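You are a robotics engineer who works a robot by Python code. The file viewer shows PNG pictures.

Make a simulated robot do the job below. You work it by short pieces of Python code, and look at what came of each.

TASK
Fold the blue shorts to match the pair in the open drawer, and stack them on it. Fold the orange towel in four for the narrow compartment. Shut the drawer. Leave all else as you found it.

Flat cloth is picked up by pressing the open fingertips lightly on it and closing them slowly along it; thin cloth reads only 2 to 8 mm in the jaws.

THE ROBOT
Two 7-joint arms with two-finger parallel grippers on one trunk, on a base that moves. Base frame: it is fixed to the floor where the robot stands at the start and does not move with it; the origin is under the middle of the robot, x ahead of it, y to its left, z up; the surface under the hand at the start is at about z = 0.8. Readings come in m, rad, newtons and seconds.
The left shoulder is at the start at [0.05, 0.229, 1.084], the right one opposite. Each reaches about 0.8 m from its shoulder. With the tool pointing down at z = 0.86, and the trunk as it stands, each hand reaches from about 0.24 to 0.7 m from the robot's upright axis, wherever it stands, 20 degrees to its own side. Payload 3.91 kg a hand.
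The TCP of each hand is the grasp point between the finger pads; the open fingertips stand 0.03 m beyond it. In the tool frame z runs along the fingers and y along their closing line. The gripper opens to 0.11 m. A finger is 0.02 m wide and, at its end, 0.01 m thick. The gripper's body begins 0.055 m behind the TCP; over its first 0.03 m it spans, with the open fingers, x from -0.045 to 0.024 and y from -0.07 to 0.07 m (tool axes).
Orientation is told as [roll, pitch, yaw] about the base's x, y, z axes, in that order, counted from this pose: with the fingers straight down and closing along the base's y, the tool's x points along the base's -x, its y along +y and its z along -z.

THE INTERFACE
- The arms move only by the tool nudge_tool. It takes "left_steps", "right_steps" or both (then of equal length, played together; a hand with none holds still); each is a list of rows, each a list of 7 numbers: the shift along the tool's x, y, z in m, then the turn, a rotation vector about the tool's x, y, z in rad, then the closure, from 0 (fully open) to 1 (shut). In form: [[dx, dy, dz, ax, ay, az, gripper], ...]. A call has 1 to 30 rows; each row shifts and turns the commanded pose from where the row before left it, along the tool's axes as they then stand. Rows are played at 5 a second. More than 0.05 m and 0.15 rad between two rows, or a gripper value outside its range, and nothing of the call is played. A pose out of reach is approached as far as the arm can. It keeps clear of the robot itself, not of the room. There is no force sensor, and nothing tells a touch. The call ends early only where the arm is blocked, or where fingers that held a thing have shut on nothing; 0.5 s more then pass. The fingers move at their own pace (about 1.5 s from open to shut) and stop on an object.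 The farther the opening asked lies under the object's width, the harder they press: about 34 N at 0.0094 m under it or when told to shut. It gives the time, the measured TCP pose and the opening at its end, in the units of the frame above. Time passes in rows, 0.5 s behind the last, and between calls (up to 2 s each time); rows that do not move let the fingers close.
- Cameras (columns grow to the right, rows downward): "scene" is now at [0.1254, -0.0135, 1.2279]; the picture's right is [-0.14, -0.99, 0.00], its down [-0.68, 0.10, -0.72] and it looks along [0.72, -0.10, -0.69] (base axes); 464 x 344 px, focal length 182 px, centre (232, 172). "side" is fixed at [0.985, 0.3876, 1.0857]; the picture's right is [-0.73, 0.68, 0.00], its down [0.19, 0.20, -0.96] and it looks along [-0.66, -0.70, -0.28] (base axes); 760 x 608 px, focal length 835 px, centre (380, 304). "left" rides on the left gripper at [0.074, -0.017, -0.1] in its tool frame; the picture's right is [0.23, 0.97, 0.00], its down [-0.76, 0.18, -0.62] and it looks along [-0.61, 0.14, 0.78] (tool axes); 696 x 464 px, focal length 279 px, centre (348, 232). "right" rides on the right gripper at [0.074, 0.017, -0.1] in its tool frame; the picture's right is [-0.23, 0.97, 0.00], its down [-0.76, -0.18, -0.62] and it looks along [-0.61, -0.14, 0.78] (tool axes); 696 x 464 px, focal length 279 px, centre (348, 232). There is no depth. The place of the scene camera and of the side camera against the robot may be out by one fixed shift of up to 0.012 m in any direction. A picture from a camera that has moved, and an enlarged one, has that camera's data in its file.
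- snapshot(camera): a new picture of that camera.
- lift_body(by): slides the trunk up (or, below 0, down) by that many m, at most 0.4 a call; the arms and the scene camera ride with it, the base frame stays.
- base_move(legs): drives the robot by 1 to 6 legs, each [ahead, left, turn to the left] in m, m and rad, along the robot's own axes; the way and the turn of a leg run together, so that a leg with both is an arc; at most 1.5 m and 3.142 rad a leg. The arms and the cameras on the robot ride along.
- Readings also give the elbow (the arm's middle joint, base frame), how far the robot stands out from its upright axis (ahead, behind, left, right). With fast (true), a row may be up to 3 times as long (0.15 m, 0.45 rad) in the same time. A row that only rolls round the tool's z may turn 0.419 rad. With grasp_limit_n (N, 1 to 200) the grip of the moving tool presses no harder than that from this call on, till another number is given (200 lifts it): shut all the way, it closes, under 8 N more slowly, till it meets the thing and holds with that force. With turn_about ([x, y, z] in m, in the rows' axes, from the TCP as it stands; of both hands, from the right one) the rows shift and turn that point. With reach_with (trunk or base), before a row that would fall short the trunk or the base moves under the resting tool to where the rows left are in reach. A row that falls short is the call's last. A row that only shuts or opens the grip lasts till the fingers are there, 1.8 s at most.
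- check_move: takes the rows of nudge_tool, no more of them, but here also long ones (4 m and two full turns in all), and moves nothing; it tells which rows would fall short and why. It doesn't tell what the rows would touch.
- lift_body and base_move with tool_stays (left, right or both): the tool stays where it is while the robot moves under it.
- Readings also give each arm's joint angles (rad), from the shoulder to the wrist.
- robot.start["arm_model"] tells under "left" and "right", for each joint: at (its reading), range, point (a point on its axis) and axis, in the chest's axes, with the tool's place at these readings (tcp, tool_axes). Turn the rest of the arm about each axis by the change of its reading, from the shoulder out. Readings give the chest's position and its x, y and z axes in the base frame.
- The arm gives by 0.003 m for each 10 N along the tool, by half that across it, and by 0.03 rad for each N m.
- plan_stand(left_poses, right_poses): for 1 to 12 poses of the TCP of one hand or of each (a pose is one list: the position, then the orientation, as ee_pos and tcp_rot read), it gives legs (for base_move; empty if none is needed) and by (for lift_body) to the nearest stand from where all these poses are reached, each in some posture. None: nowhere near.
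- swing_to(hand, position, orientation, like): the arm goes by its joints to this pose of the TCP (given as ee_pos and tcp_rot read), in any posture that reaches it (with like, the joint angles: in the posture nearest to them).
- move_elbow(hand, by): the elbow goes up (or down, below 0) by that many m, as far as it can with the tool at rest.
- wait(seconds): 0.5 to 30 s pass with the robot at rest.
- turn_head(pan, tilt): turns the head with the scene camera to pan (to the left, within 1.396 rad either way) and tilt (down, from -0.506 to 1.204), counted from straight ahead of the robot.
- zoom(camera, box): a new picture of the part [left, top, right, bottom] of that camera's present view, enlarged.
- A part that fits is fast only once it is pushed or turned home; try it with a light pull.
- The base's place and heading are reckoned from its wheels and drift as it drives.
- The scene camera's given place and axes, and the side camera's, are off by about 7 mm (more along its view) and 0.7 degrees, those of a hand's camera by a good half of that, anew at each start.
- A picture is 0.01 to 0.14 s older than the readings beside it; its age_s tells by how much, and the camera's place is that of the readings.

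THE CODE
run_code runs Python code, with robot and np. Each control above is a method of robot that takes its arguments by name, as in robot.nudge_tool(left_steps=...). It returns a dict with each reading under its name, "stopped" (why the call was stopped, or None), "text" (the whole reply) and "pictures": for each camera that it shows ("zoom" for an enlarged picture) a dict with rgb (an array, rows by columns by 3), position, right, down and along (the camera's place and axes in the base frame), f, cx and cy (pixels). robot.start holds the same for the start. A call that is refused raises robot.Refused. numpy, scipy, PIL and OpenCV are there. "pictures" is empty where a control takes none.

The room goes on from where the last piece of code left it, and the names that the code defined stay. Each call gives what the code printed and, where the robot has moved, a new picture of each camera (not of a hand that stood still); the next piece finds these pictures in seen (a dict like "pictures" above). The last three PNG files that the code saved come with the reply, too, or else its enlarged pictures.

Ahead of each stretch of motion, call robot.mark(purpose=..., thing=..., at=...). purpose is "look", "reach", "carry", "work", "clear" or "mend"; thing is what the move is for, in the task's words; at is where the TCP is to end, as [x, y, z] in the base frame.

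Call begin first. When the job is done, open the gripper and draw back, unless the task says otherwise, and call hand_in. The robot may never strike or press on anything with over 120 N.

Request:
begin()

```text
The code runs in /workdir/runs/start0.
clock: 0.0
left_ee_pos: [0.4702, 0.0966, 1.0569]
left_tcp_rot: [0.0, 0.003, 0.004]
left_width: 0.1098
left_joint angles: [1.977, 0.457, -1.627, 1.517, 1.934, -1.716, 1.079]
left_elbow: [0.3139, 0.3481, 1.197]
right_ee_pos: [0.3665, -0.1944, 0.974]
right_tcp_rot: [0.004, 0.009, -0.002]
right_width: 0.1098
right_joint angles: [1.763, 0.937, -1.51, 2.135, -1.349, 1.689, -1.925]
right_elbow: [0.2459, -0.467, 1.1238]
trunk travel left (down, up): [-0.304, 0.199]
robot x, y, heading: [0.0026, -0.001, 0.005]
stands out: [0.52, 0.3, 0.41, 0.53]
chest position: [-0.0001, 0.0001, 1.0844]
chest axes: [[1.0, 0.0, 0.0], [0.0, 1.0, 0.0], [0.0, 0.0, 1.0]]
head pan, tilt: [-0.14, 0.761]
at 0 s; pictures: scene, right, left, side
```

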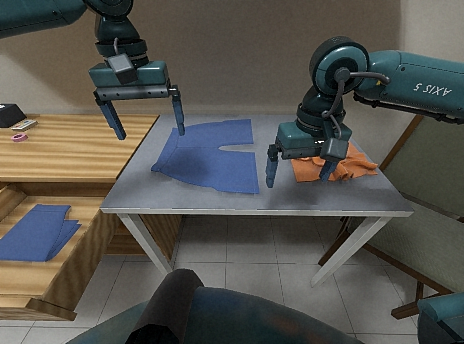

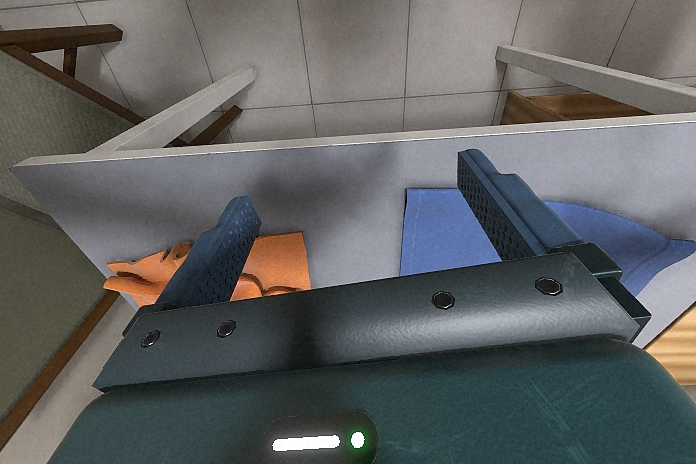

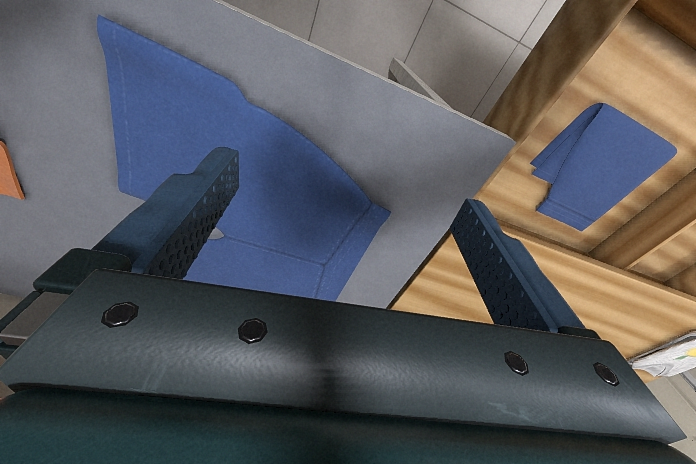

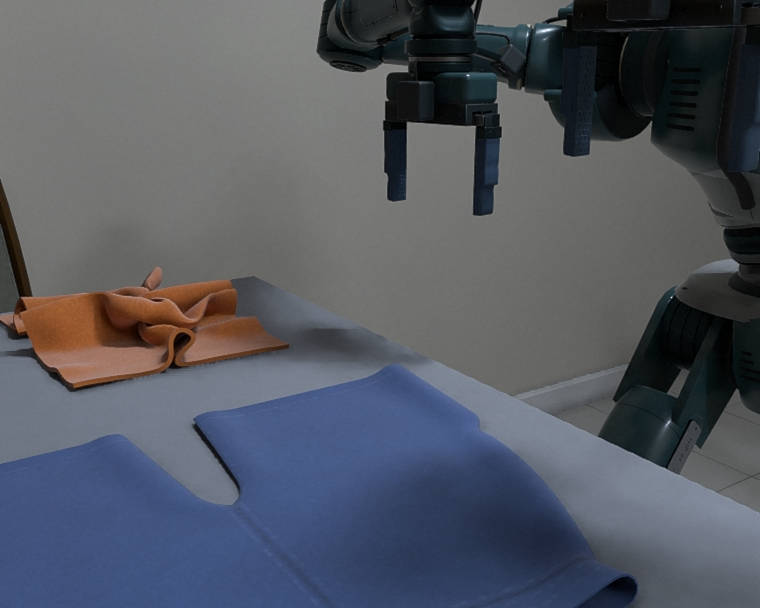

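```python
import json
print(robot.start.keys())
for k,v in robot.start['pictures'].items():
    print(k,{a:(b if a!='rgb' else b.shape) for a,b in v.items()})
print(robot.start['arm_model'])
z=robot.zoom(camera='scene',box=[130,100,290,220])
z2=robot.zoom(camera='scene',box=[0,170,140,330])
z3=robot.zoom(camera='scene',box=[270,120,410,220])
```

```text
dict_keys(['stopped', 'text', 'clock', 'left_ee_pos', 'left_tcp_rot', 'left_width', 'left_joint angles', 'left_elbow', 'right_ee_pos', 'right_tcp_rot', 'right_width', 'right_joint angles', 'right_elbow', 'trunk travel left (down, up)', 'robot x, y, heading', 'stands out', 'chest position', 'chest axes', 'head pan, tilt', 'pictures', 'arm_model'])
scene {'position': array([ 0.1254, -0.0135,  1.2279]), 'right': array([-0.1391, -0.9903,  0.    ]), 'down': array([-0.683 ,  0.0959, -0.7241]), 'along': array([ 0.7171, -0.1007, -0.6897]), 'f': 181.5, 'cx': 232.0, 'cy': 172.0, 'age_s': 0.041, 'rgb': (344, 464, 3)}
right {'position': array([ 0.2938, -0.1761,  1.0747]), 'right': array([0.2284, 0.9736, 0.0024]), 'down': array([ 0.7666, -0.1814,  0.6159]), 'along': array([ 0.6001, -0.1388, -0.7878]), 'f': 279.4, 'cx': 348.0, 'cy': 232.0, 'age_s': 0.039, 'rgb': (464, 696, 3)}
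left {'position': array([0.3977, 0.0789, 1.1568]), 'right': array([-2.305e-01,  9.731e-01,  5.000e-04]), 'down': array([0.7637, 0.1806, 0.6199]), 'along': array([ 0.603 ,  0.1433, -0.7847]), 'f': 279.4, 'cx': 348.0, 'cy': 232.0, 'age_s': 0.034, 'rgb': (464, 696, 3)}
side {'position': array([0.985 , 0.3876, 1.0857]), 'right': array([-0.7316,  0.6817,  0.    ]), 'down': array([ 0.1887,  0.2026, -0.9609]), 'along': array([-0.655 , -0.703 , -0.2769]), 'f': 835.2, 'cx': 380.0, 'cy': 304.0, 'age_s': 0.118, 'rgb': (608, 760, 3)}
{'left': {'at': [1.97746, 0.45763, -1.62595, 1.51669, 1.93382, -1.71548, 1.07879], 'range': [[-1.15192, 2.96706], [-0.40143, 2.56563], [-2.56563, 2.56563], [0.03491, 2.51327], [-2.86234, 2.86234], [-2.00713, 2.00713], [-3.00197, 3.00197]], 'point': [[0.05, 0.1646, 0.0], [0.05, 0.229, 0.0], [0.1266, 0.2701, 0.033], [0.3139, 0.3481, 0.1125], [0.3752, 0.2743, 0.1331], [0.4712, 0.0967, 0.1623], [0.471, 0.0967, 0.1073]], 'axis': [[0.0, -1.0, 0.0], [-0.3956, 0.0, 0.9184], [-0.8239, -0.4419, -0.3549], [0.3726, 0.0495, -0.9267], [-0.471, 0.8705, -0.1429], [-0.8798, -0.4754, 0.0041], [0.0043, 0.0007, 1.0]], 'slides': [False, False, False, False, False, False, False], 'tcp': [0.4704, 0.0966, -0.0277], 'tool_axes': [[-1.0, -0.0034, 0.0043], [-0.0034, 1.0, -0.0007], [-0.0043, -0.0007, -1.0]]}, 'right': {'at': [1.76296, 0.93707, -1.50988, 2.13436, -1.34879, 1.69018, -1.92527], 'range': [[-1.15192, 2.96706], [-0.40143, 2.56563], [-2.56563, 2.56563], [0.03491, 2.51327], [-2.86234, 2.86234], [-2.00713, 2.00713], [-3.00197, 3.00197]], 'point': [[0.05, -0.1646, 0.0], [0.05, -0.229, 0.0], [0.1041, -0.3039, 0.0105], [0.2458, -0.467, 0.0393], [0.2972, -0.385, 0.055], [0.368, -0.1952, 0.0795], [0.3676, -0.195, 0.0245]], 'axis': [[0.0, -1.0, 0.0], [0.191, 0.0, -0.9816], [0.5813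, -0.8058, 0.1131], [-0.2387, -0.036, 0.9704], [0.3471, 0.9301, 0.1199], [-0.9372, 0.3486, 0.0092], [-0.0083, 0.004, -1.0]], 'slides': [False, False, False, False, False, False, False], 'tcp': [0.3664, -0.1945, -0.1105], 'tool_axes': [[-1.0, 0.0015, 0.0083], [0.0015, 1.0, 0.004], [-0.0083, 0.004, -1.0]]}}
at 0 s; pictures: 002_zoom.png, 003_zoom.png, 004_zoom.png
```

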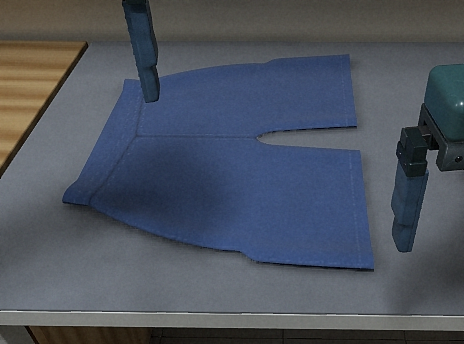

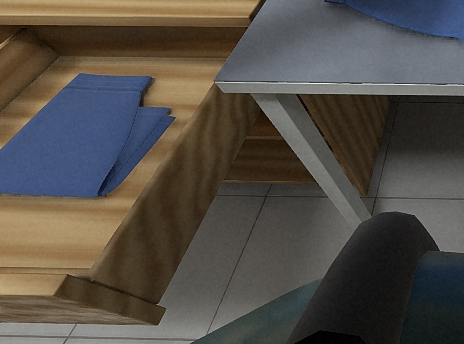

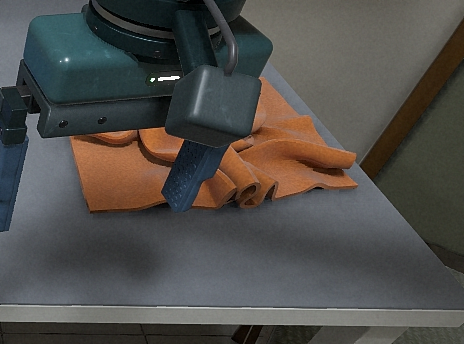

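```python
from PIL import Image
import cv2
def save(p,name,scale=1):
    im=Image.fromarray(np.asarray(p['rgb']).astype(np.uint8))
    if scale!=1: im=im.resize((int(im.width*scale),int(im.height*scale)),Image.LANCZOS)
    im.save(name)
def ray(p,u,v):
    d=np.array(p['along'])+np.array(p['right'])*(u-p['cx'])/p['f']+np.array(p['down'])*(v-p['cy'])/p['f']
    return np.array(p['position']),d/np.linalg.norm(d)
def onz(p,u,v,z):
    o,d=ray(p,u,v); return o+d*(z-o[2])/d[2]
def proj(p,X):
    d=np.array(X)-np.array(p['position']); w=d@np.array(p['along'])
    return np.array([p['cx']+p['f']*(d@np.array(p['right']))/w,p['cy']+p['f']*(d@np.array(p['down']))/w])
def tri(*obs):
    A=np.zeros((3,3));b=np.zeros(3);rs=[]
    for p,u,v in obs:
        o,d=ray(p,u,v);M=np.eye(3)-np.outer(d,d);A+=M;b+=M@o;rs.append((o,M))
    X=np.linalg.solve(A,b)
    return X,[float(np.linalg.norm(M@(X-o))) for o,M in rs]
S0=robot.start['pictures']
zsh=z['pictures']['zoom'];ztw=z3['pictures']['zoom']
zl=robot.zoom(camera='left',box=[470,50,696,280])['pictures']['zoom']
robot.mark(purpose='look',thing='the pair in the open drawer',at=[0.4702,0.0966,1.0569])
r=robot.turn_head(pan=0.85,tilt=0.8)
print(r['text'])
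sc1=robot.snapshot(camera='scene')['pictures']['scene']
save(sc1,'sc1.png',2)
save(zl,'zl.png')
```

```text
clock: 1.7
left_ee_pos: [0.4702, 0.0966, 1.0569]
left_tcp_rot: [0.0, 0.003, 0.004]
left_width: 0.1098
left_joint angles: [1.977, 0.457, -1.627, 1.517, 1.934, -1.716, 1.079]
left_elbow: [0.3139, 0.3481, 1.197]
right_ee_pos: [0.3665, -0.1944, 0.974]
right_tcp_rot: [0.004, 0.009, -0.002]
right_width: 0.1098
right_joint angles: [1.763, 0.937, -1.51, 2.135, -1.349, 1.689, -1.925]
right_elbow: [0.2459, -0.467, 1.1238]
trunk travel left (down, up): [-0.304, 0.199]
robot x, y, heading: [0.0026, -0.001, 0.005]
stands out: [0.52, 0.3, 0.41, 0.53]
chest position: [-0.0001, 0.0001, 1.0844]
chest axes: [[1.0, 0.0, 0.0], [0.0, 1.0, 0.0], [0.0, 0.0, 1.0]]
head pan, tilt: [0.848, 0.799]
at 2 s; pictures: scene, side, sc1.png, zl.png
```

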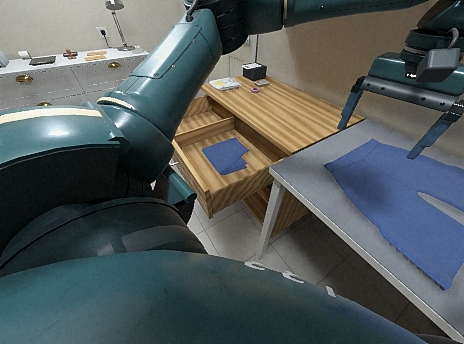

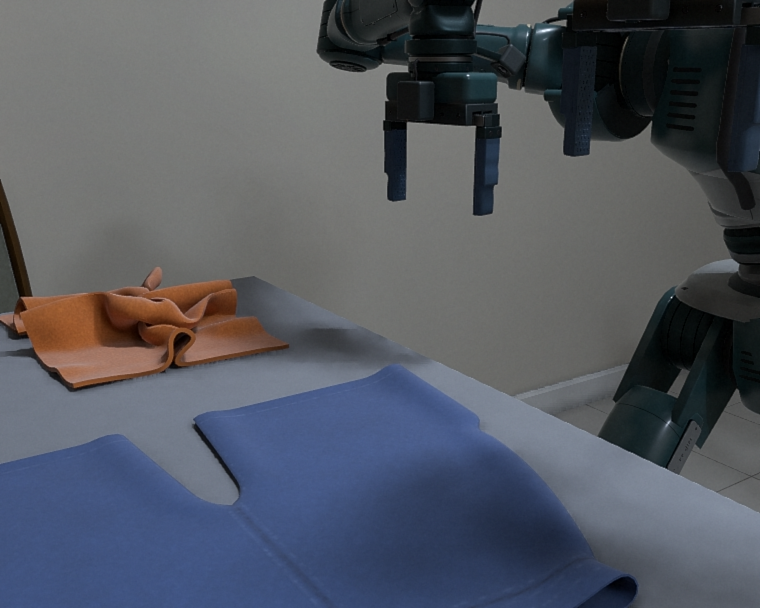

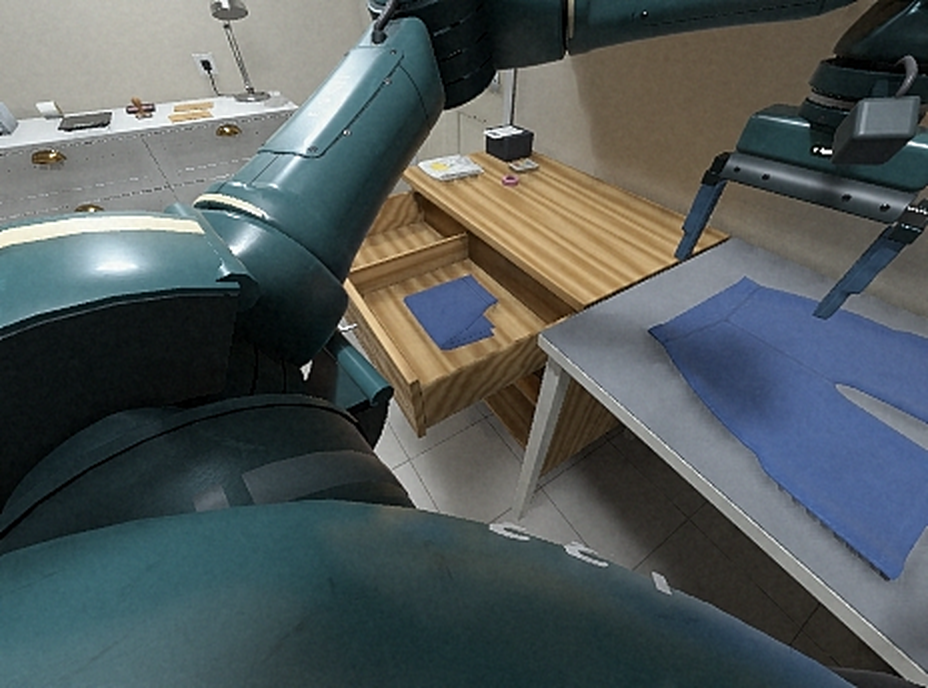

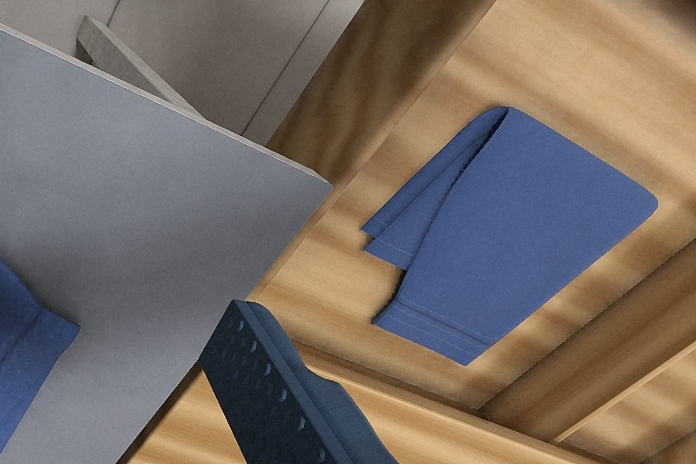

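```python
za=robot.zoom(camera='scene',box=[190,125,268,183])['pictures']['zoom']
zb=robot.zoom(camera='scene',box=[140,70,330,230])['pictures']['zoom']
zc=robot.zoom(camera='left',box=[515,90,690,240])['pictures']['zoom']
save(za,'za.png',2);save(zb,'zb.png',2);save(zc,'zc.png',1.5)
for p in (za,zb,zc): print(p['rgb'].shape,p['f'],p['cx'],p['cy'],p['position'])
```

```text
(344, 464, 3) 1076.5 249.8 278.8 [0.092  0.071  1.2243]
(344, 464, 3) 390.2 225.6 219.3 [0.092  0.071  1.2243]
(464, 696, 3) 864.3 -380.5 439.3 [0.3977 0.0789 1.1568]
at 2 s; pictures: za.png, zb.png, zc.png
```

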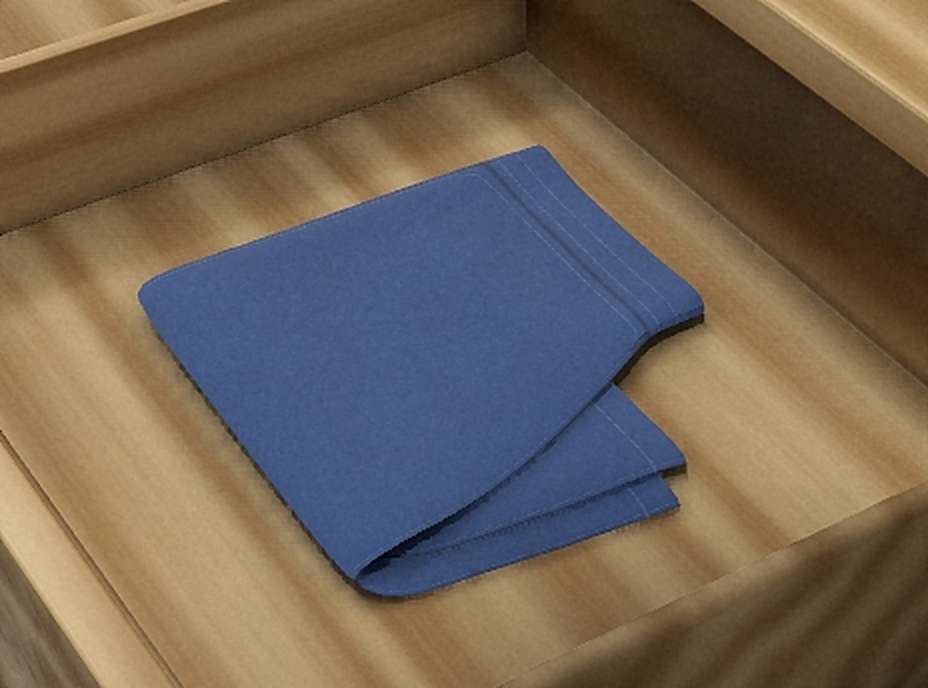

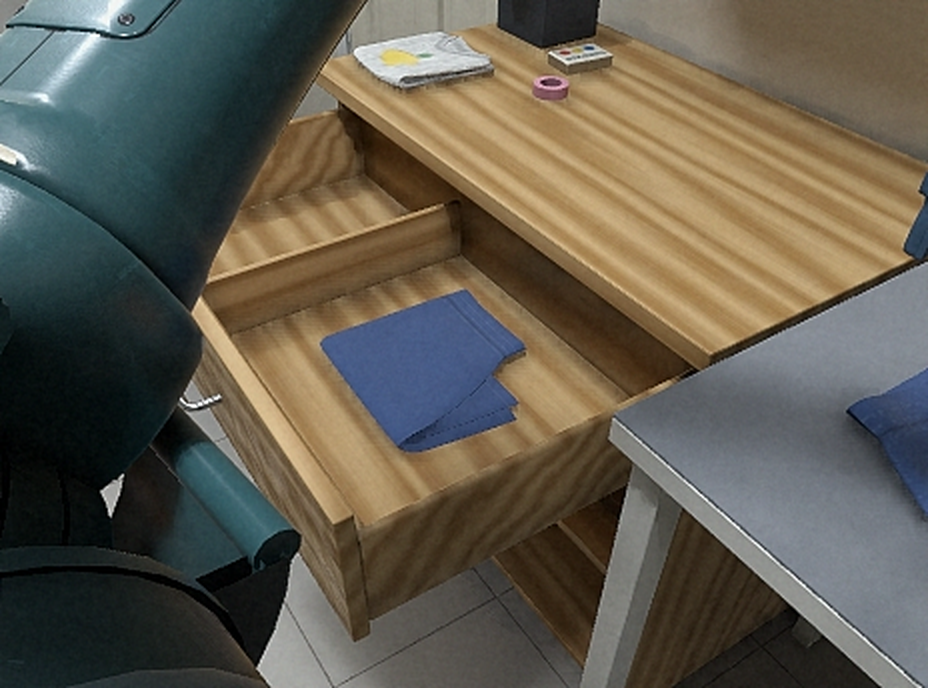

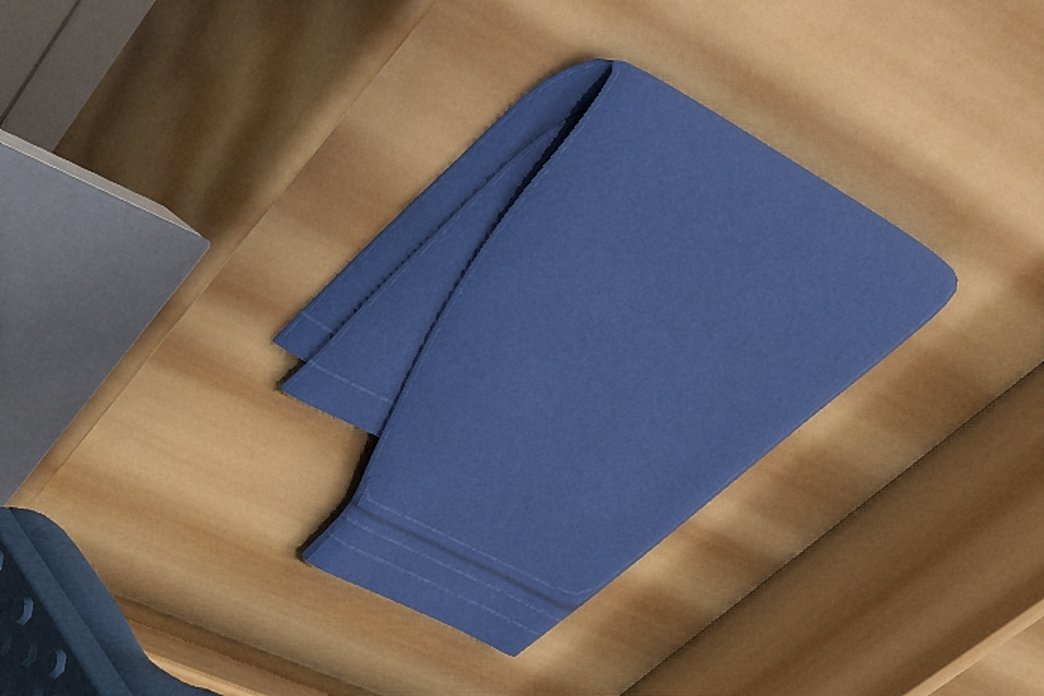

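```python
np.set_printoptions(precision=4,suppress=True)
P={'waist spine':((540,146),(515,656)),'waist outer':((703,308),(302,553)),'fold spine':((140,290),(957,283)),'fold outer':((358,575),(612,62)),'hem up':((686,462),(278,384)),'hem low':((679,506),(274,342))}
for k,(a,c) in P.items():
    print(k,tri((za,a[0]/2,a[1]/2),(zc,c[0]/1.5,c[1]/1.5)))
print('table corner',tri((zb,611/2,416/2),(zc,209/1.5,243/1.5),(S0['scene'],101,208)))
print('div bottom corner',tri((za,527/2,51/2),(zl,480,412)))
# shorts on table
print('hem near corner',tri((zsh,374,268),(S0['right'],406,188),(S0['left'],98,15),(S0['side'],394,364)))
print('hem near inner',tri((zsh,360,151),(S0['left'],119,190),(S0['side'],194,418)))
print('waist near',tri((zsh,63,201),(S0['left'],391,211),(S0['side'],637,585)))
print('crotch',tri((zsh,256,138),(S0['left'],224,236),(S0['side'],232,505)))
print('towel corner',tri((ztw,90,211),(S0['right'],303,231),(S0['side'],289,345)))
print('table right near',tri((S0['scene'],413,211),(S0['right'],10,167),(S0['side'],254,277)))
```

```text
waist spine (array([0.6564, 0.6853, 0.6501]), [0.007337871909638502, 0.007337871909638632])
waist outer (array([0.6326, 0.555 , 0.643 ]), [0.004517709198767535, 0.004517709198767775])
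fold spine (array([0.4531, 0.713 , 0.6552]), [0.006255041461645554, 0.006255041461645688])
fold outer (array([0.4164, 0.5199, 0.6537]), [0.0036657064441488283, 0.0036657064441489363])
hem up (array([0.5597, 0.4918, 0.6415]), [0.003650769929421923, 0.003650769929421862])
hem low (array([0.5439, 0.48  , 0.6373]), [0.00468259335726481, 0.004682593357264983])
table corner (array([0.4777, 0.3182, 0.798 ]), [0.0007110779331131329, 0.004465097114073349, 0.004284437425895437])
div bottom corner (array([0.7152, 0.7596, 0.6432]), [0.009659517000098436, 0.00965951700009855])
hem near corner (array([ 0.4575, -0.1507,  0.8091]), [0.007592139950323167, 0.005279295293681544, 0.007226430638274972, 0.005596514189873339])
hem near inner (array([ 0.6632, -0.1824,  0.8063]), [0.007297574135956946, 0.008450587148560337, 0.0017423213830752694])
waist near (array([0.6096, 0.1944, 0.8099]), [0.0019008950671222575, 0.0012635400859791785, 0.002012741290746342])
crotch (array([ 0.7176, -0.0455,  0.8028]), [0.005969766646156053, 0.006891447047210982, 0.0009223667142861569])
towel corner (array([ 0.4914, -0.2784,  0.8022]), [0.002511993680837127, 0.0035959116455610758, 0.0024848910886580105])
table right near (array([ 0.3418, -0.5569,  0.798 ]), [0.0030302074489844126, 0.005059104604852449, 0.002800068768936621])
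at 2 s; pictures: none, as the robot has not moved
```

```python
def ortho(p,z,xr,yr,res=0.001,grid=0.05,name=None):
    # image: up=+x, left=+y
    xs=np.arange(xr[1],xr[0],-res);ys=np.arange(yr[1],yr[0],-res)
    X,Y=np.meshgrid(xs,ys,indexing='ij')
    D=np.stack([X,Y,np.full_like(X,z)],-1)-np.array(p['position'])
    w=D@np.array(p['along'])
    u=p['cx']+p['f']*(D@np.array(p['right']))/w;v=p['cy']+p['f']*(D@np.array(p['down']))/w
    u[w<=0]=-1e4
    im=cv2.remap(np.asarray(p['rgb']).astype(np.uint8),(u-0.5).astype(np.float32),(v-0.5).astype(np.float32),cv2.INTER_CUBIC)
    if grid:
        ov=im.copy()
        for x in np.arange(np.ceil(xr[0]/grid)*grid,xr[1],grid):
            r=int(round((xr[1]-x)/res));cv2.line(ov,(0,r),(im.shape[1],r),(255,255,0),1)
        for y in np.arange(np.ceil(yr[0]/grid)*grid,yr[1],grid):
            c=int(round((yr[1]-y)/res));cv2.line(ov,(c,0),(c,im.shape[0]),(255,255,0),1)
        im=cv2.addWeighted(ov,0.25,im,0.75,0)
        for x in np.arange(np.ceil(xr[0]/grid)*grid,xr[1],grid):
            r=int(round((xr[1]-x)/res));cv2.putText(im,'%.2f'%x,(2,r-2),0,0.4,(255,255,0),1)
        for y in np.arange(np.ceil(yr[0]/grid)*grid,yr[1],grid):
            c=int(round((yr[1]-y)/res));cv2.putText(im,'%.2f'%y,(c+2,12),0,0.4,(255,255,0),1)
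    if name: Image.fromarray(im).save(name)
    return im
ortho(S0['scene'],0.802,(0.25,1.15),(-0.8,0.5),0.00125,name='o1.png')
ortho(zsh,0.805,(0.35,1.05),(-0.35,0.35),0.0008,name='o2.png')
ortho(zb,0.645,(0.2,0.95),(0.25,1.25),0.001,name='o3.png');
```

```text
at 2 s; pictures: o1.png, o2.png, o3.png
```

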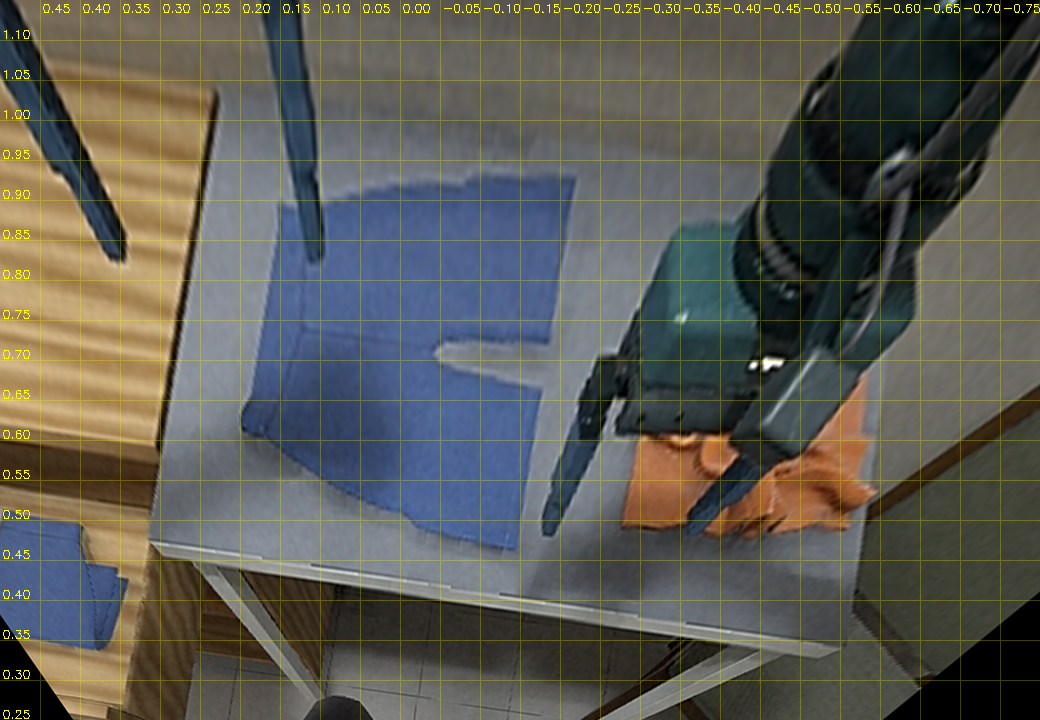

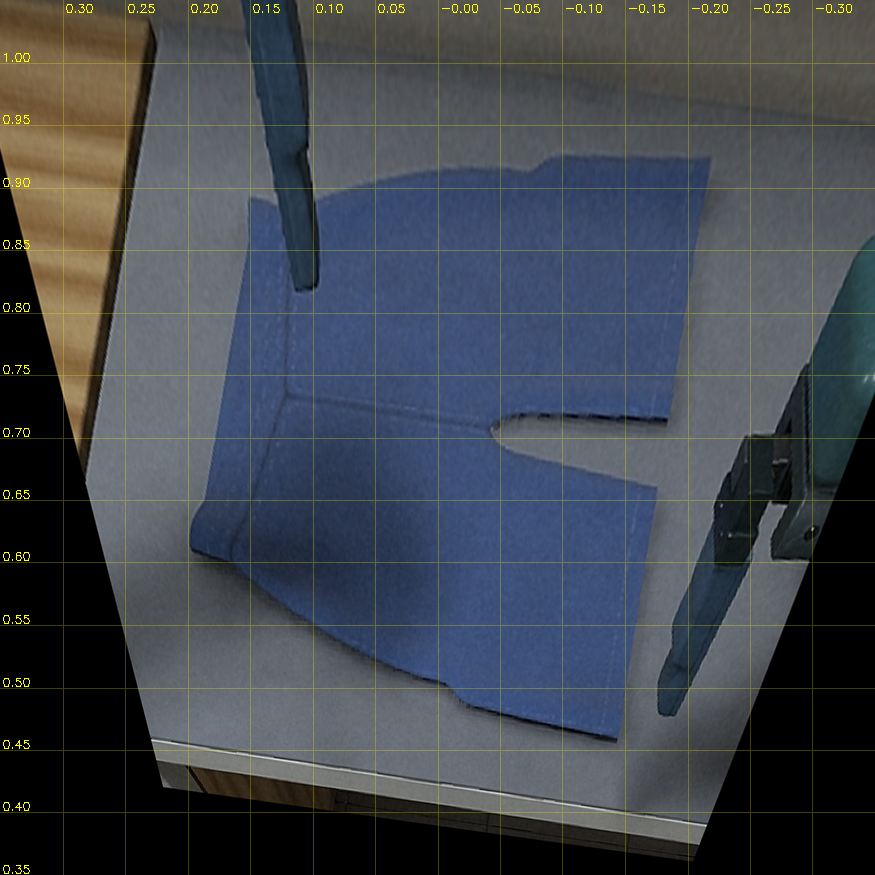

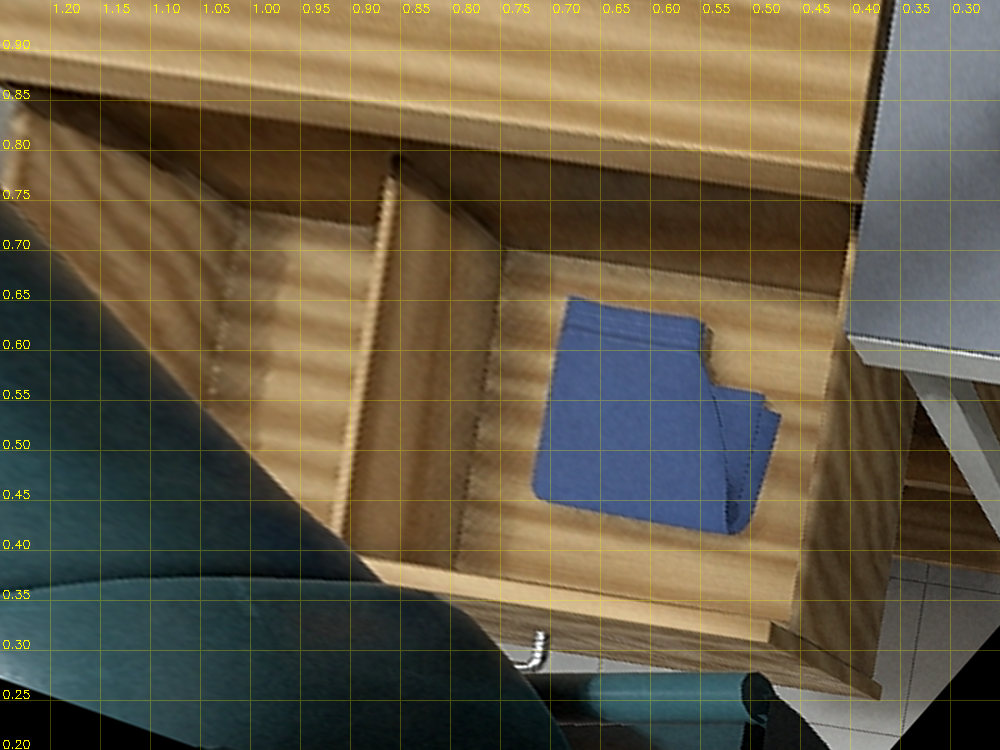

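```python
zs1=robot.zoom(camera='side',box=[0,220,310,420])['pictures']['zoom']
zs2=robot.zoom(camera='side',box=[440,400,700,608])['pictures']['zoom']
zr1=robot.zoom(camera='right',box=[90,190,330,350])['pictures']['zoom']
save(zs1,'a.png',1.5);save(zs2,'b.png');save(zr1,'c.png',1.3)
```

```text
at 2 s; pictures: a.png, b.png, c.png
```

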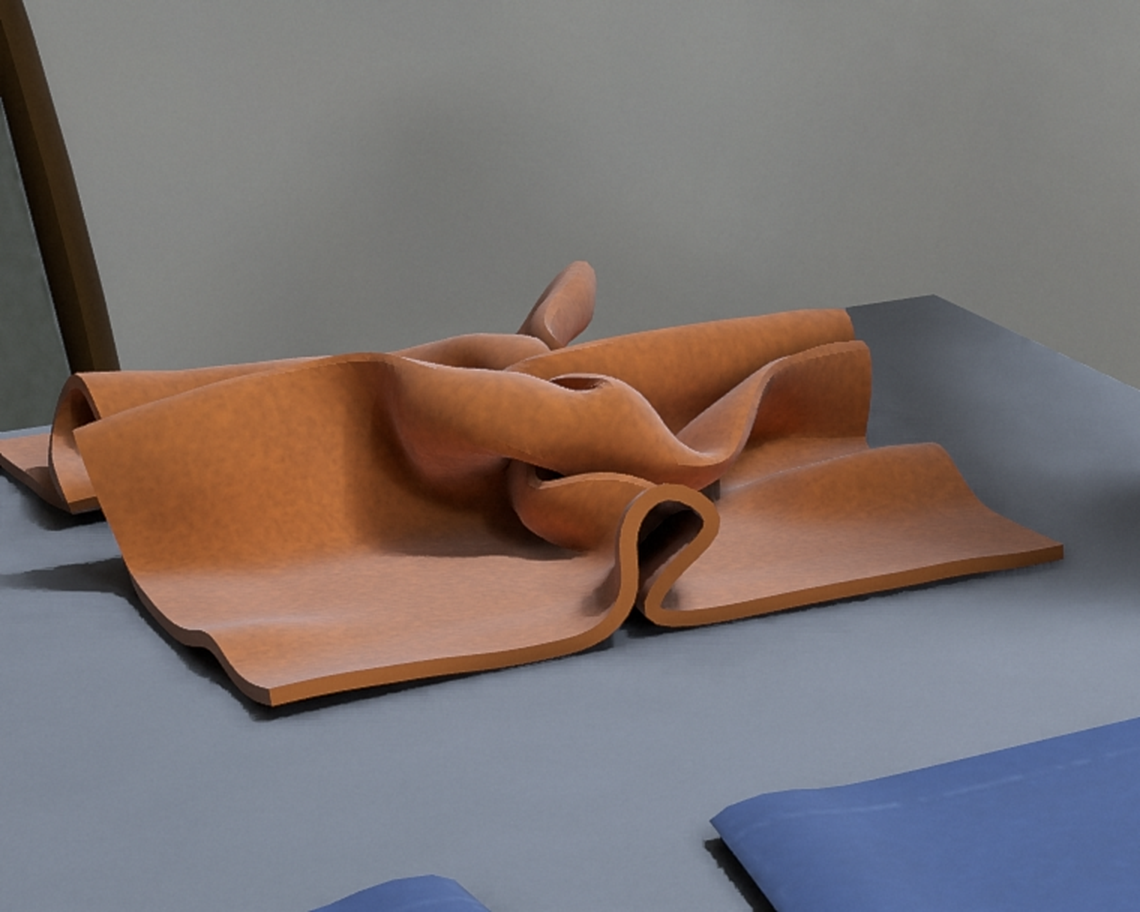

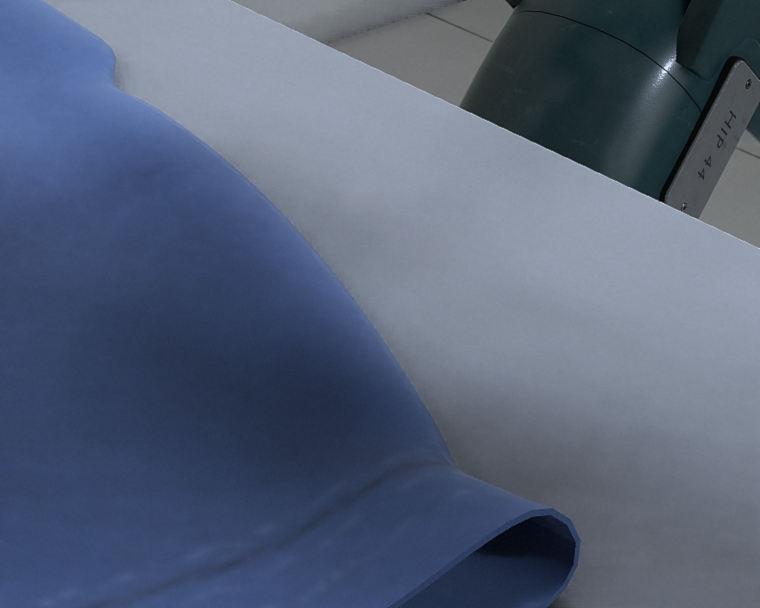

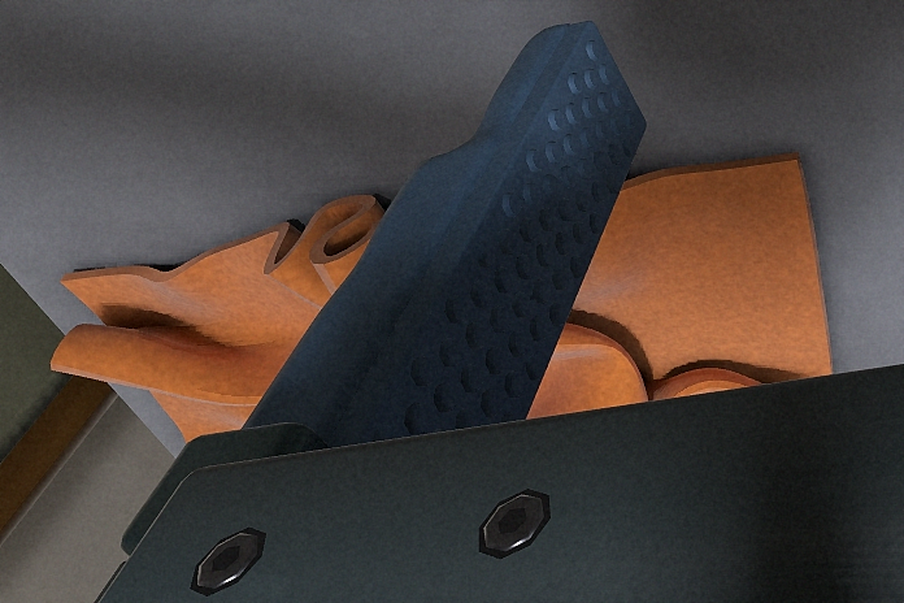

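```python
def ony(p,u,v,y):
    o,d=ray(p,u,v); return o+d*(y-o[1])/d[1]
for nm,(u,v) in {'knee front':(603,432),'knee top':(628,390),'thigh front':(660,305),'hip front':(678,285),'waist':(725,245),'chest low':(692,180),'chest front':(652,140)}.items():
    print(nm,ony(S0['side'],u,v,0.0),ony(S0['side'],u,v,-0.08))
TH=-0.154
U=np.array([np.cos(TH),np.sin(TH),0]);V=np.array([-np.sin(TH),np.cos(TH),0]);Z=np.array([0,0,1.])
def uv(X): X=np.array(X,float);X=np.r_[X,0][:3] if len(X)==2 else X; return np.array([X@U,X@V,X[2]])
def W(u,v,z): return u*U+v*V+z*Z
for nm,(a,b) in {'waist near':(63,201),'waist far':(124,79),'hem far out':(349,54),'hem far in':(357,126),'hem near in':(360,151),'hem near out':(374,268),'crotch':(256,138),'seam top':(137,136),'table far left':(88,42),'table edge1':(0,311),'table edge2':(463,313)}.items():
    print(nm,uv(onz(zsh,a,b,0.80 if 'table' in nm else 0.805)))
print(uv([0.4777,0.3182,0.798]),uv([0.3418,-0.5569,0.798]))
zw=robot.zoom(camera='scene',box=[270,80,420,190])['pictures']['zoom'];save(zw,'a.png',2)
```

```text
knee front [0.3352 0.     0.7501] [ 0.201  -0.08    0.6809]
knee top [0.296 0.    0.782] [ 0.1537 -0.08    0.7194]
thigh front [0.2494 0.     0.8584] [ 0.0975 -0.08    0.8115]
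hip front [0.2168 0.     0.8728] [ 0.0583 -0.08    0.8289]
waist [0.1216 0.     0.8998] [-0.0565 -0.08    0.8614]
chest low [0.2102 0.     0.9769] [ 0.0503 -0.08    0.9545]
chest front [0.2926 0.     1.02  ] [ 0.1497 -0.08    1.0065]
waist near [0.5753 0.289  0.805 ]
waist far [0.859 0.288 0.805]
hem far out [ 0.9473 -0.0739  0.805 ]
hem far in [ 0.7352 -0.0724  0.805 ]
hem near in [ 0.6778 -0.0722  0.805 ]
hem near out [ 0.4775 -0.0717  0.805 ]
crotch [0.7048 0.0677 0.805 ]
seam top [0.707  0.2315 0.805 ]
table far left [0.9952 0.3881 0.8   ]
table edge1 [0.4217 0.3008 0.8   ]
table edge2 [ 0.4259 -0.1545  0.8   ]
[0.4232 0.3877 0.798 ] [ 0.4232 -0.4979  0.798 ]
at 2 s; pictures: a.png
```

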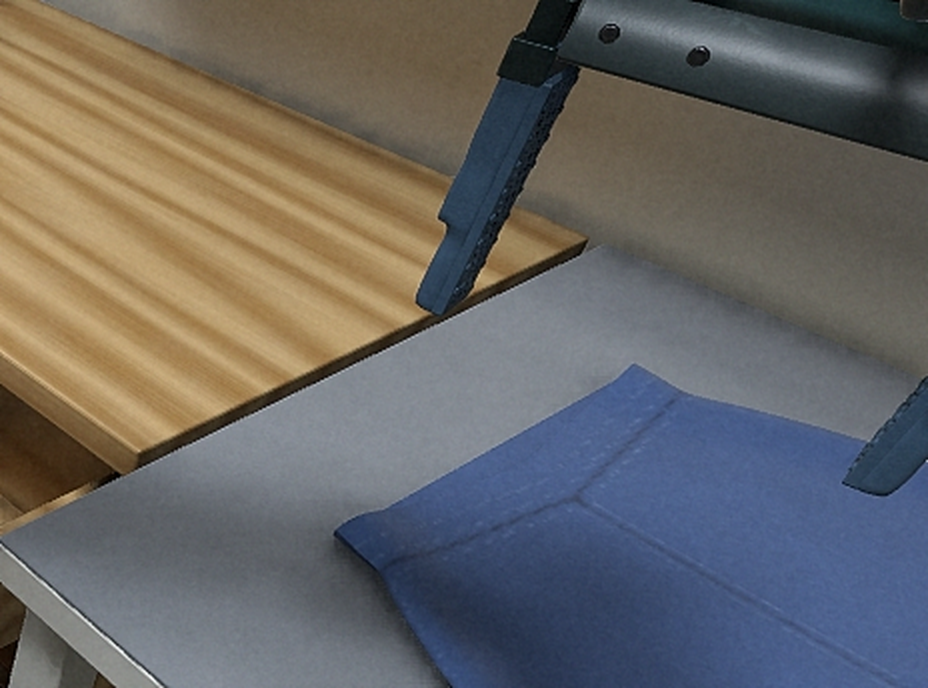

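```python
from scipy.spatial.transform import Rotation as Rot
R0=np.diag([-1.,1,-1])
def Rof(rpy): return Rot.from_euler('xyz',rpy).as_matrix()@R0
def rpyof(R): return Rot.from_matrix(R@R0.T).as_euler('xyz')
print(Rof([0,0.003,0.004]), Rof([0.004,0.009,-0.002]))
print('left leg foot',uv(onz(S0['right'],497,55,0)),uv(onz(S0['scene'],168,277,0)),uv(onz(sc1,260,258,0)))
print('right leg foot',uv(onz(S0['right'],254,72,0)),uv(onz(S0['scene'],313,285,0)))
print('screen foot',uv(onz(S0['right'],122,35,0.0)),uv(onz(S0['right'],240,110,0.0)))
for tilt in (0.35,0.52,0.7):
    L=list(W(0.84,0.255,0.83))+[0,-tilt,TH];Rr=list(W(0.925,-0.04,0.83))+[0,-tilt,TH]
    print(tilt,Rof([0,-tilt,TH])[:,2],robot.plan_stand(left_poses=[L],right_poses=[Rr])['text'])
zf=robot.zoom(camera='side',box=[540,160,760,500])['pictures']['zoom']
```

```text
[[-1.    -0.004 -0.003]
 [-0.004  1.    -0.   ]
 [ 0.003  0.    -1.   ]] [[-1.     0.002 -0.009]
 [ 0.002  1.     0.004]
 [ 0.009  0.004 -1.   ]]
left leg foot [0.4612 0.3512 0.    ] [0.4804 0.4016 0.    ] [0.4574 0.3399 0.    ]
right leg foot [ 0.4481 -0.4541  0.    ] [ 0.4502 -0.4699  0.    ]
screen foot [ 0.3163 -0.8385  0.    ] [ 0.5631 -0.5391  0.    ]
0.35 [ 0.3388 -0.0526 -0.9394] legs: [[0.225, 0.0, 0.0]]
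by: -0.1
0.52 [ 0.491  -0.0762 -0.8678] legs: [[0.225, 0.0, 0.0]]
by: -0.1
0.7 [ 0.6366 -0.0988 -0.7648] legs: [[0.225, 0.0, 0.0]]
by: -0.1
at 2 s; pictures: scene, side, 019_zoom.png
```

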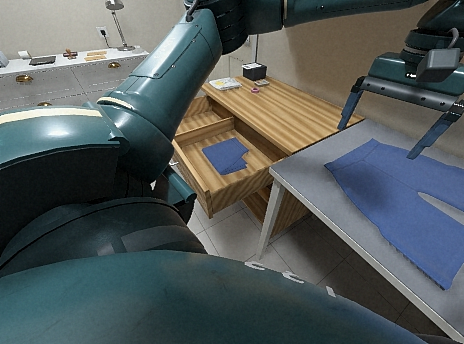

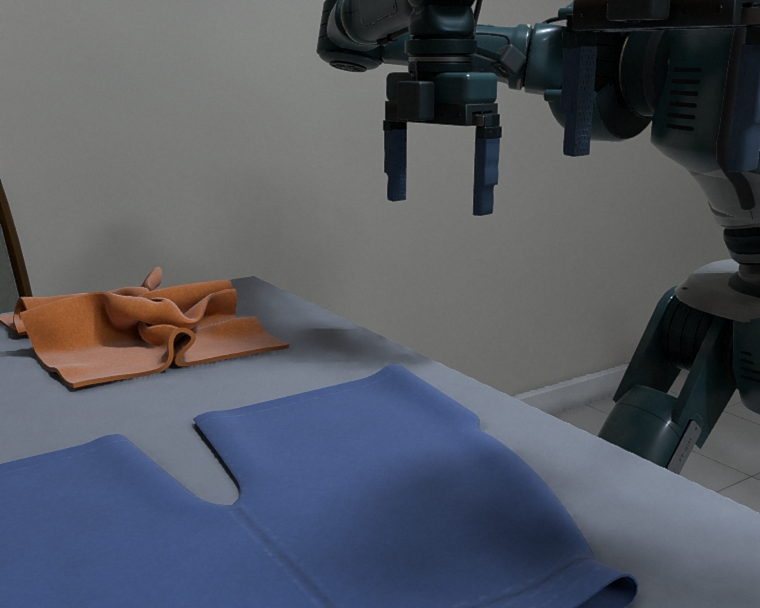

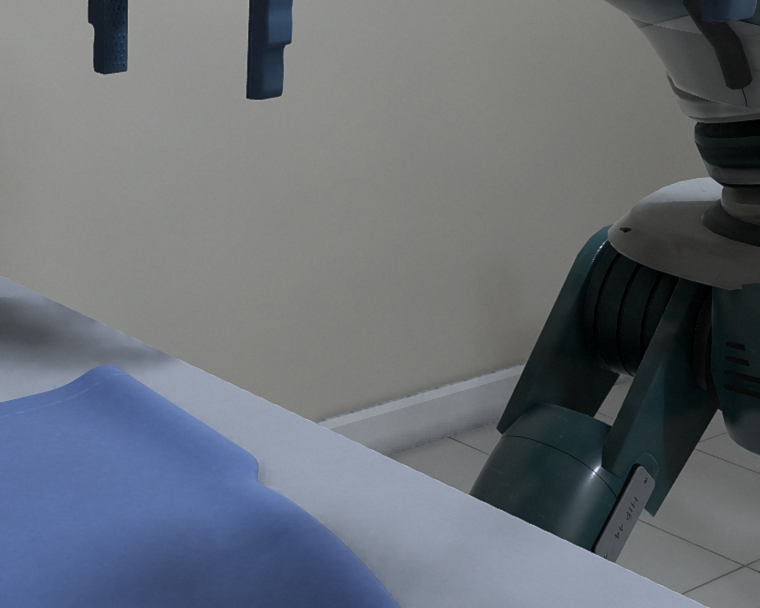

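```python
print(proj(zf,[0,0,0.9]),proj(zf,[0,0,0.8]),proj(zf,[0,0,1.0]))
for y in (-0.04,-0.05,-0.06,-0.07):
    print(y,ony(zf,497,430,y),ony(zf,590,240,y),ony(zf,472,493,y))
for y in (0.03,0.04,0.05,0.06):
    print(y,ony(zf,603,452,y),ony(zf,680,280,y),ony(zf,595,548,y))
print(ony(zf,565,408,0),ony(zf,530,518,0))
print(robot.check_move(right_steps=[[-0.3,0,0,0,0,0,0]])['text'])
```

```text
[783.929  125.0163] [764.3879 272.682 ] [804.6197 -31.3363]
-0.04 [ 0.2537 -0.04    0.7469] [ 0.165  -0.04    0.8455] [ 0.2755 -0.04    0.7136]
-0.05 [ 0.2366 -0.05    0.739 ] [ 0.1458 -0.05    0.8399] [ 0.2589 -0.05    0.7049]
-0.06 [ 0.2195 -0.06    0.731 ] [ 0.1266 -0.06    0.8342] [ 0.2423 -0.06    0.6962]
-0.07 [ 0.2023 -0.07    0.7231] [ 0.1074 -0.07    0.8286] [ 0.2257 -0.07    0.6875]
0.03 [0.2616 0.03   0.7576] [0.1917 0.03   0.8413] [0.2591 0.03   0.6989]
0.04 [0.2818 0.04   0.7667] [0.2139 0.04   0.8481] [0.2794 0.04   0.7097]
0.05 [0.302  0.05   0.7759] [0.236 0.05  0.855] [0.2997 0.05   0.7205]
0.06 [0.3223 0.06   0.7851] [0.2582 0.06   0.8618] [0.32   0.06   0.7313]
[0.2515 0.     0.7718] [0.2791 0.     0.7132]
right hand would fall short: row 1 (row 1: joint 7 at its end (1 is at the shoulder); short by 0.013 m and 0.0 rad; no clear posture reaches the last pose from here; it does with the base 0.1 m ahead and 0.0 to the left; it does with the tool turned by [0.367, -0.367, 0.0] rad about the base axes; with reach_with the robot looks for a place from which the rows are in reach)
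at 2 s; pictures: scene, side
```

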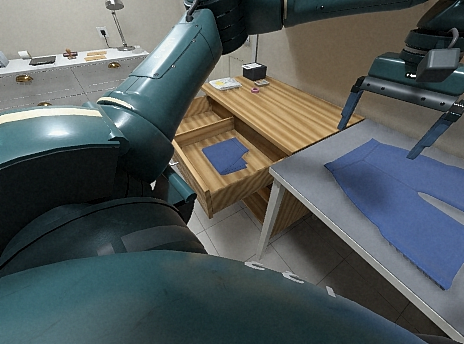

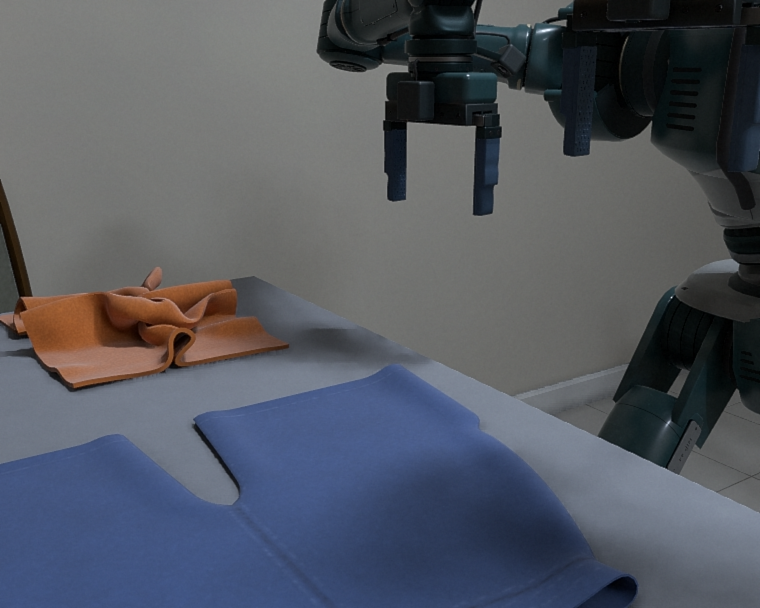

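```python
from scipy.interpolate import PchipInterpolator, CubicSpline
last=dict(robot.start)
cmd={}
def upd(r,reset=()):
    global last
    last=r
    for h in reset:
        g=cmd[h][2] if h in cmd else 0.0
        cmd[h]=(np.array(r[h+'_ee_pos'],float),Rof(r[h+'_tcp_rot']),g)
upd(robot.start,('left','right'))
def Rt(tilt=0,yaw=0,roll=0):
    # table-frame orientation: tilt>0 fingers point forward (tool's heading), yaw rel. table, roll about heading
    return Rot.from_euler('z',TH+yaw).as_matrix()@Rot.from_euler('y',-tilt).as_matrix()@Rot.from_euler('x',roll).as_matrix()@R0
def G(w): return float(np.clip(1-w/0.11,0,1))
def rows_of(h,poses,start=None):
    p,R,g=start or cmd[h];rows=[]
    for (p2,R2,g2) in poses:
        rows.append([float(x) for x in np.r_[R.T@(p2-p),Rot.from_matrix(R.T@R2).as_rotvec(),g2]]);p,R=p2,R2
    return rows
def ease(n,a=0.25):
    t=(np.arange(n)+0.5)/n; v=np.minimum(1,np.minimum(t,1-t)/a) if a>0 else np.ones(n); v=np.sin(v*np.pi/2)
    s=np.cumsum(v);return s/s[-1]
def spline(h,wps,n,ts=None,start=None,a=0.25):
    pts=[start or cmd[h]]+list(wps)
    Ps=np.array([w[0] for w in pts]);Rs=[w[1] for w in pts];gs=np.array([w[2] for w in pts],float)
    Rm=Rs[len(Rs)//2]
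    rv=np.array([Rot.from_matrix(Rm.T@R).as_rotvec() for R in Rs])
    if ts is None:
        d=np.maximum(np.linalg.norm(np.diff(Ps,axis=0),axis=1),np.linalg.norm(np.diff(rv,axis=0),axis=1)/3.5)+1e-4
        ts=np.r_[0,np.cumsum(d)]
    ts=np.array(ts,float);ts=ts/ts[-1]
    Pl=np.array([uv(p) for p in Ps])
    fp=PchipInterpolator(ts,Pl);fr=PchipInterpolator(ts,rv);fg=PchipInterpolator(ts,gs)
    return [(W(*fp(s)),Rm@Rot.from_rotvec(fr(s)).as_matrix(),float(np.clip(fg(s),0,1))) for s in ease(n,a)]
def stat(r=None):
    r=r or last
    for h in ('left','right'):
        p=np.array(r[h+'_ee_pos']);e=p-cmd[h][0];er=Rot.from_matrix(Rof(r[h+'_tcp_rot'])@cmd[h][1].T).as_rotvec()
        print(h,'uv',uv(p),'err',uv(e),'rerr',er.round(3),'w',r[h+'_width'],'q',r[h+'_joint angles'],'elbow',uv(r[h+'_elbow']))
    b=r['robot x, y, heading'];print('base',uv([b[0],b[1],0])[:2],round(b[2]-TH,3),'chest z',r['chest position'][2],'out',r['stands out'],'stopped',r['stopped'],'t',r['clock'])
def mk(L=None,R=None):
    kw={}
    if L is not None: kw['left_steps']=rows_of('left',L)
    if R is not None: kw['right_steps']=rows_of('right',R)
    return kw
def chk(L=None,R=None):
    kw=mk(L,R)
    for k,v in kw.items():
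        a=np.array(v);print(k,len(a),'max step',np.linalg.norm(a[:,:3],axis=1).max().round(4),np.linalg.norm(a[:,3:6],axis=1).max().round(3))
    t=robot.check_move(**kw)['text'];print(t);return t
def play(L=None,R=None,quiet=False,**opt):
    r=robot.nudge_tool(**mk(L,R),**opt)
    if L is not None: cmd['left']=L[-1]
    if R is not None: cmd['right']=R[-1]
    upd(r)
    if r['stopped']: print('STOPPED',r['text'])
    if not quiet: stat(r)
    return r
for h in ('left','right'):
    p,R,g=cmd[h]
    for s in (-1,1):
        tip=p+R@np.array([0,s*0.06,0.03])
        print(h,s,'side',proj(S0['side'],tip),'scene',proj(S0['scene'],tip),'own',proj(S0[h],tip))
zt=robot.zoom(camera='side',box=[370,110,610,240])['pictures']['zoom']
im=np.asarray(zt['rgb']).astype(np.uint8).copy()
for h in ('left','right'):
    p,R,g=cmd[h]
    for s in (-1,1):
        for dx in (-.01,.01):
            for dy in (.055,.065):
                q=proj(zt,p+R@np.array([dx,s*dy,0.03]));cv2.circle(im,(int(q[0]),int(q[1])),2,(255,0,0),-1)
Image.fromarray(im).save('a.png')
```

```text
left -1 side [570.9984 148.5109] scene [185.5008 131.3822] own [232.0368 166.6271]
left 1 side [735.0563 162.3874] scene [125.438  135.8416] own [453.1131 211.701 ]
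right -1 side [394.1815 201.0439] scene [326.6988 180.4323] own [241.6447 212.4167]
right 1 side [479.6939 214.9026] scene [273.0566 185.9462] own [461.2912 167.7385]
at 2 s; pictures: a.png
```

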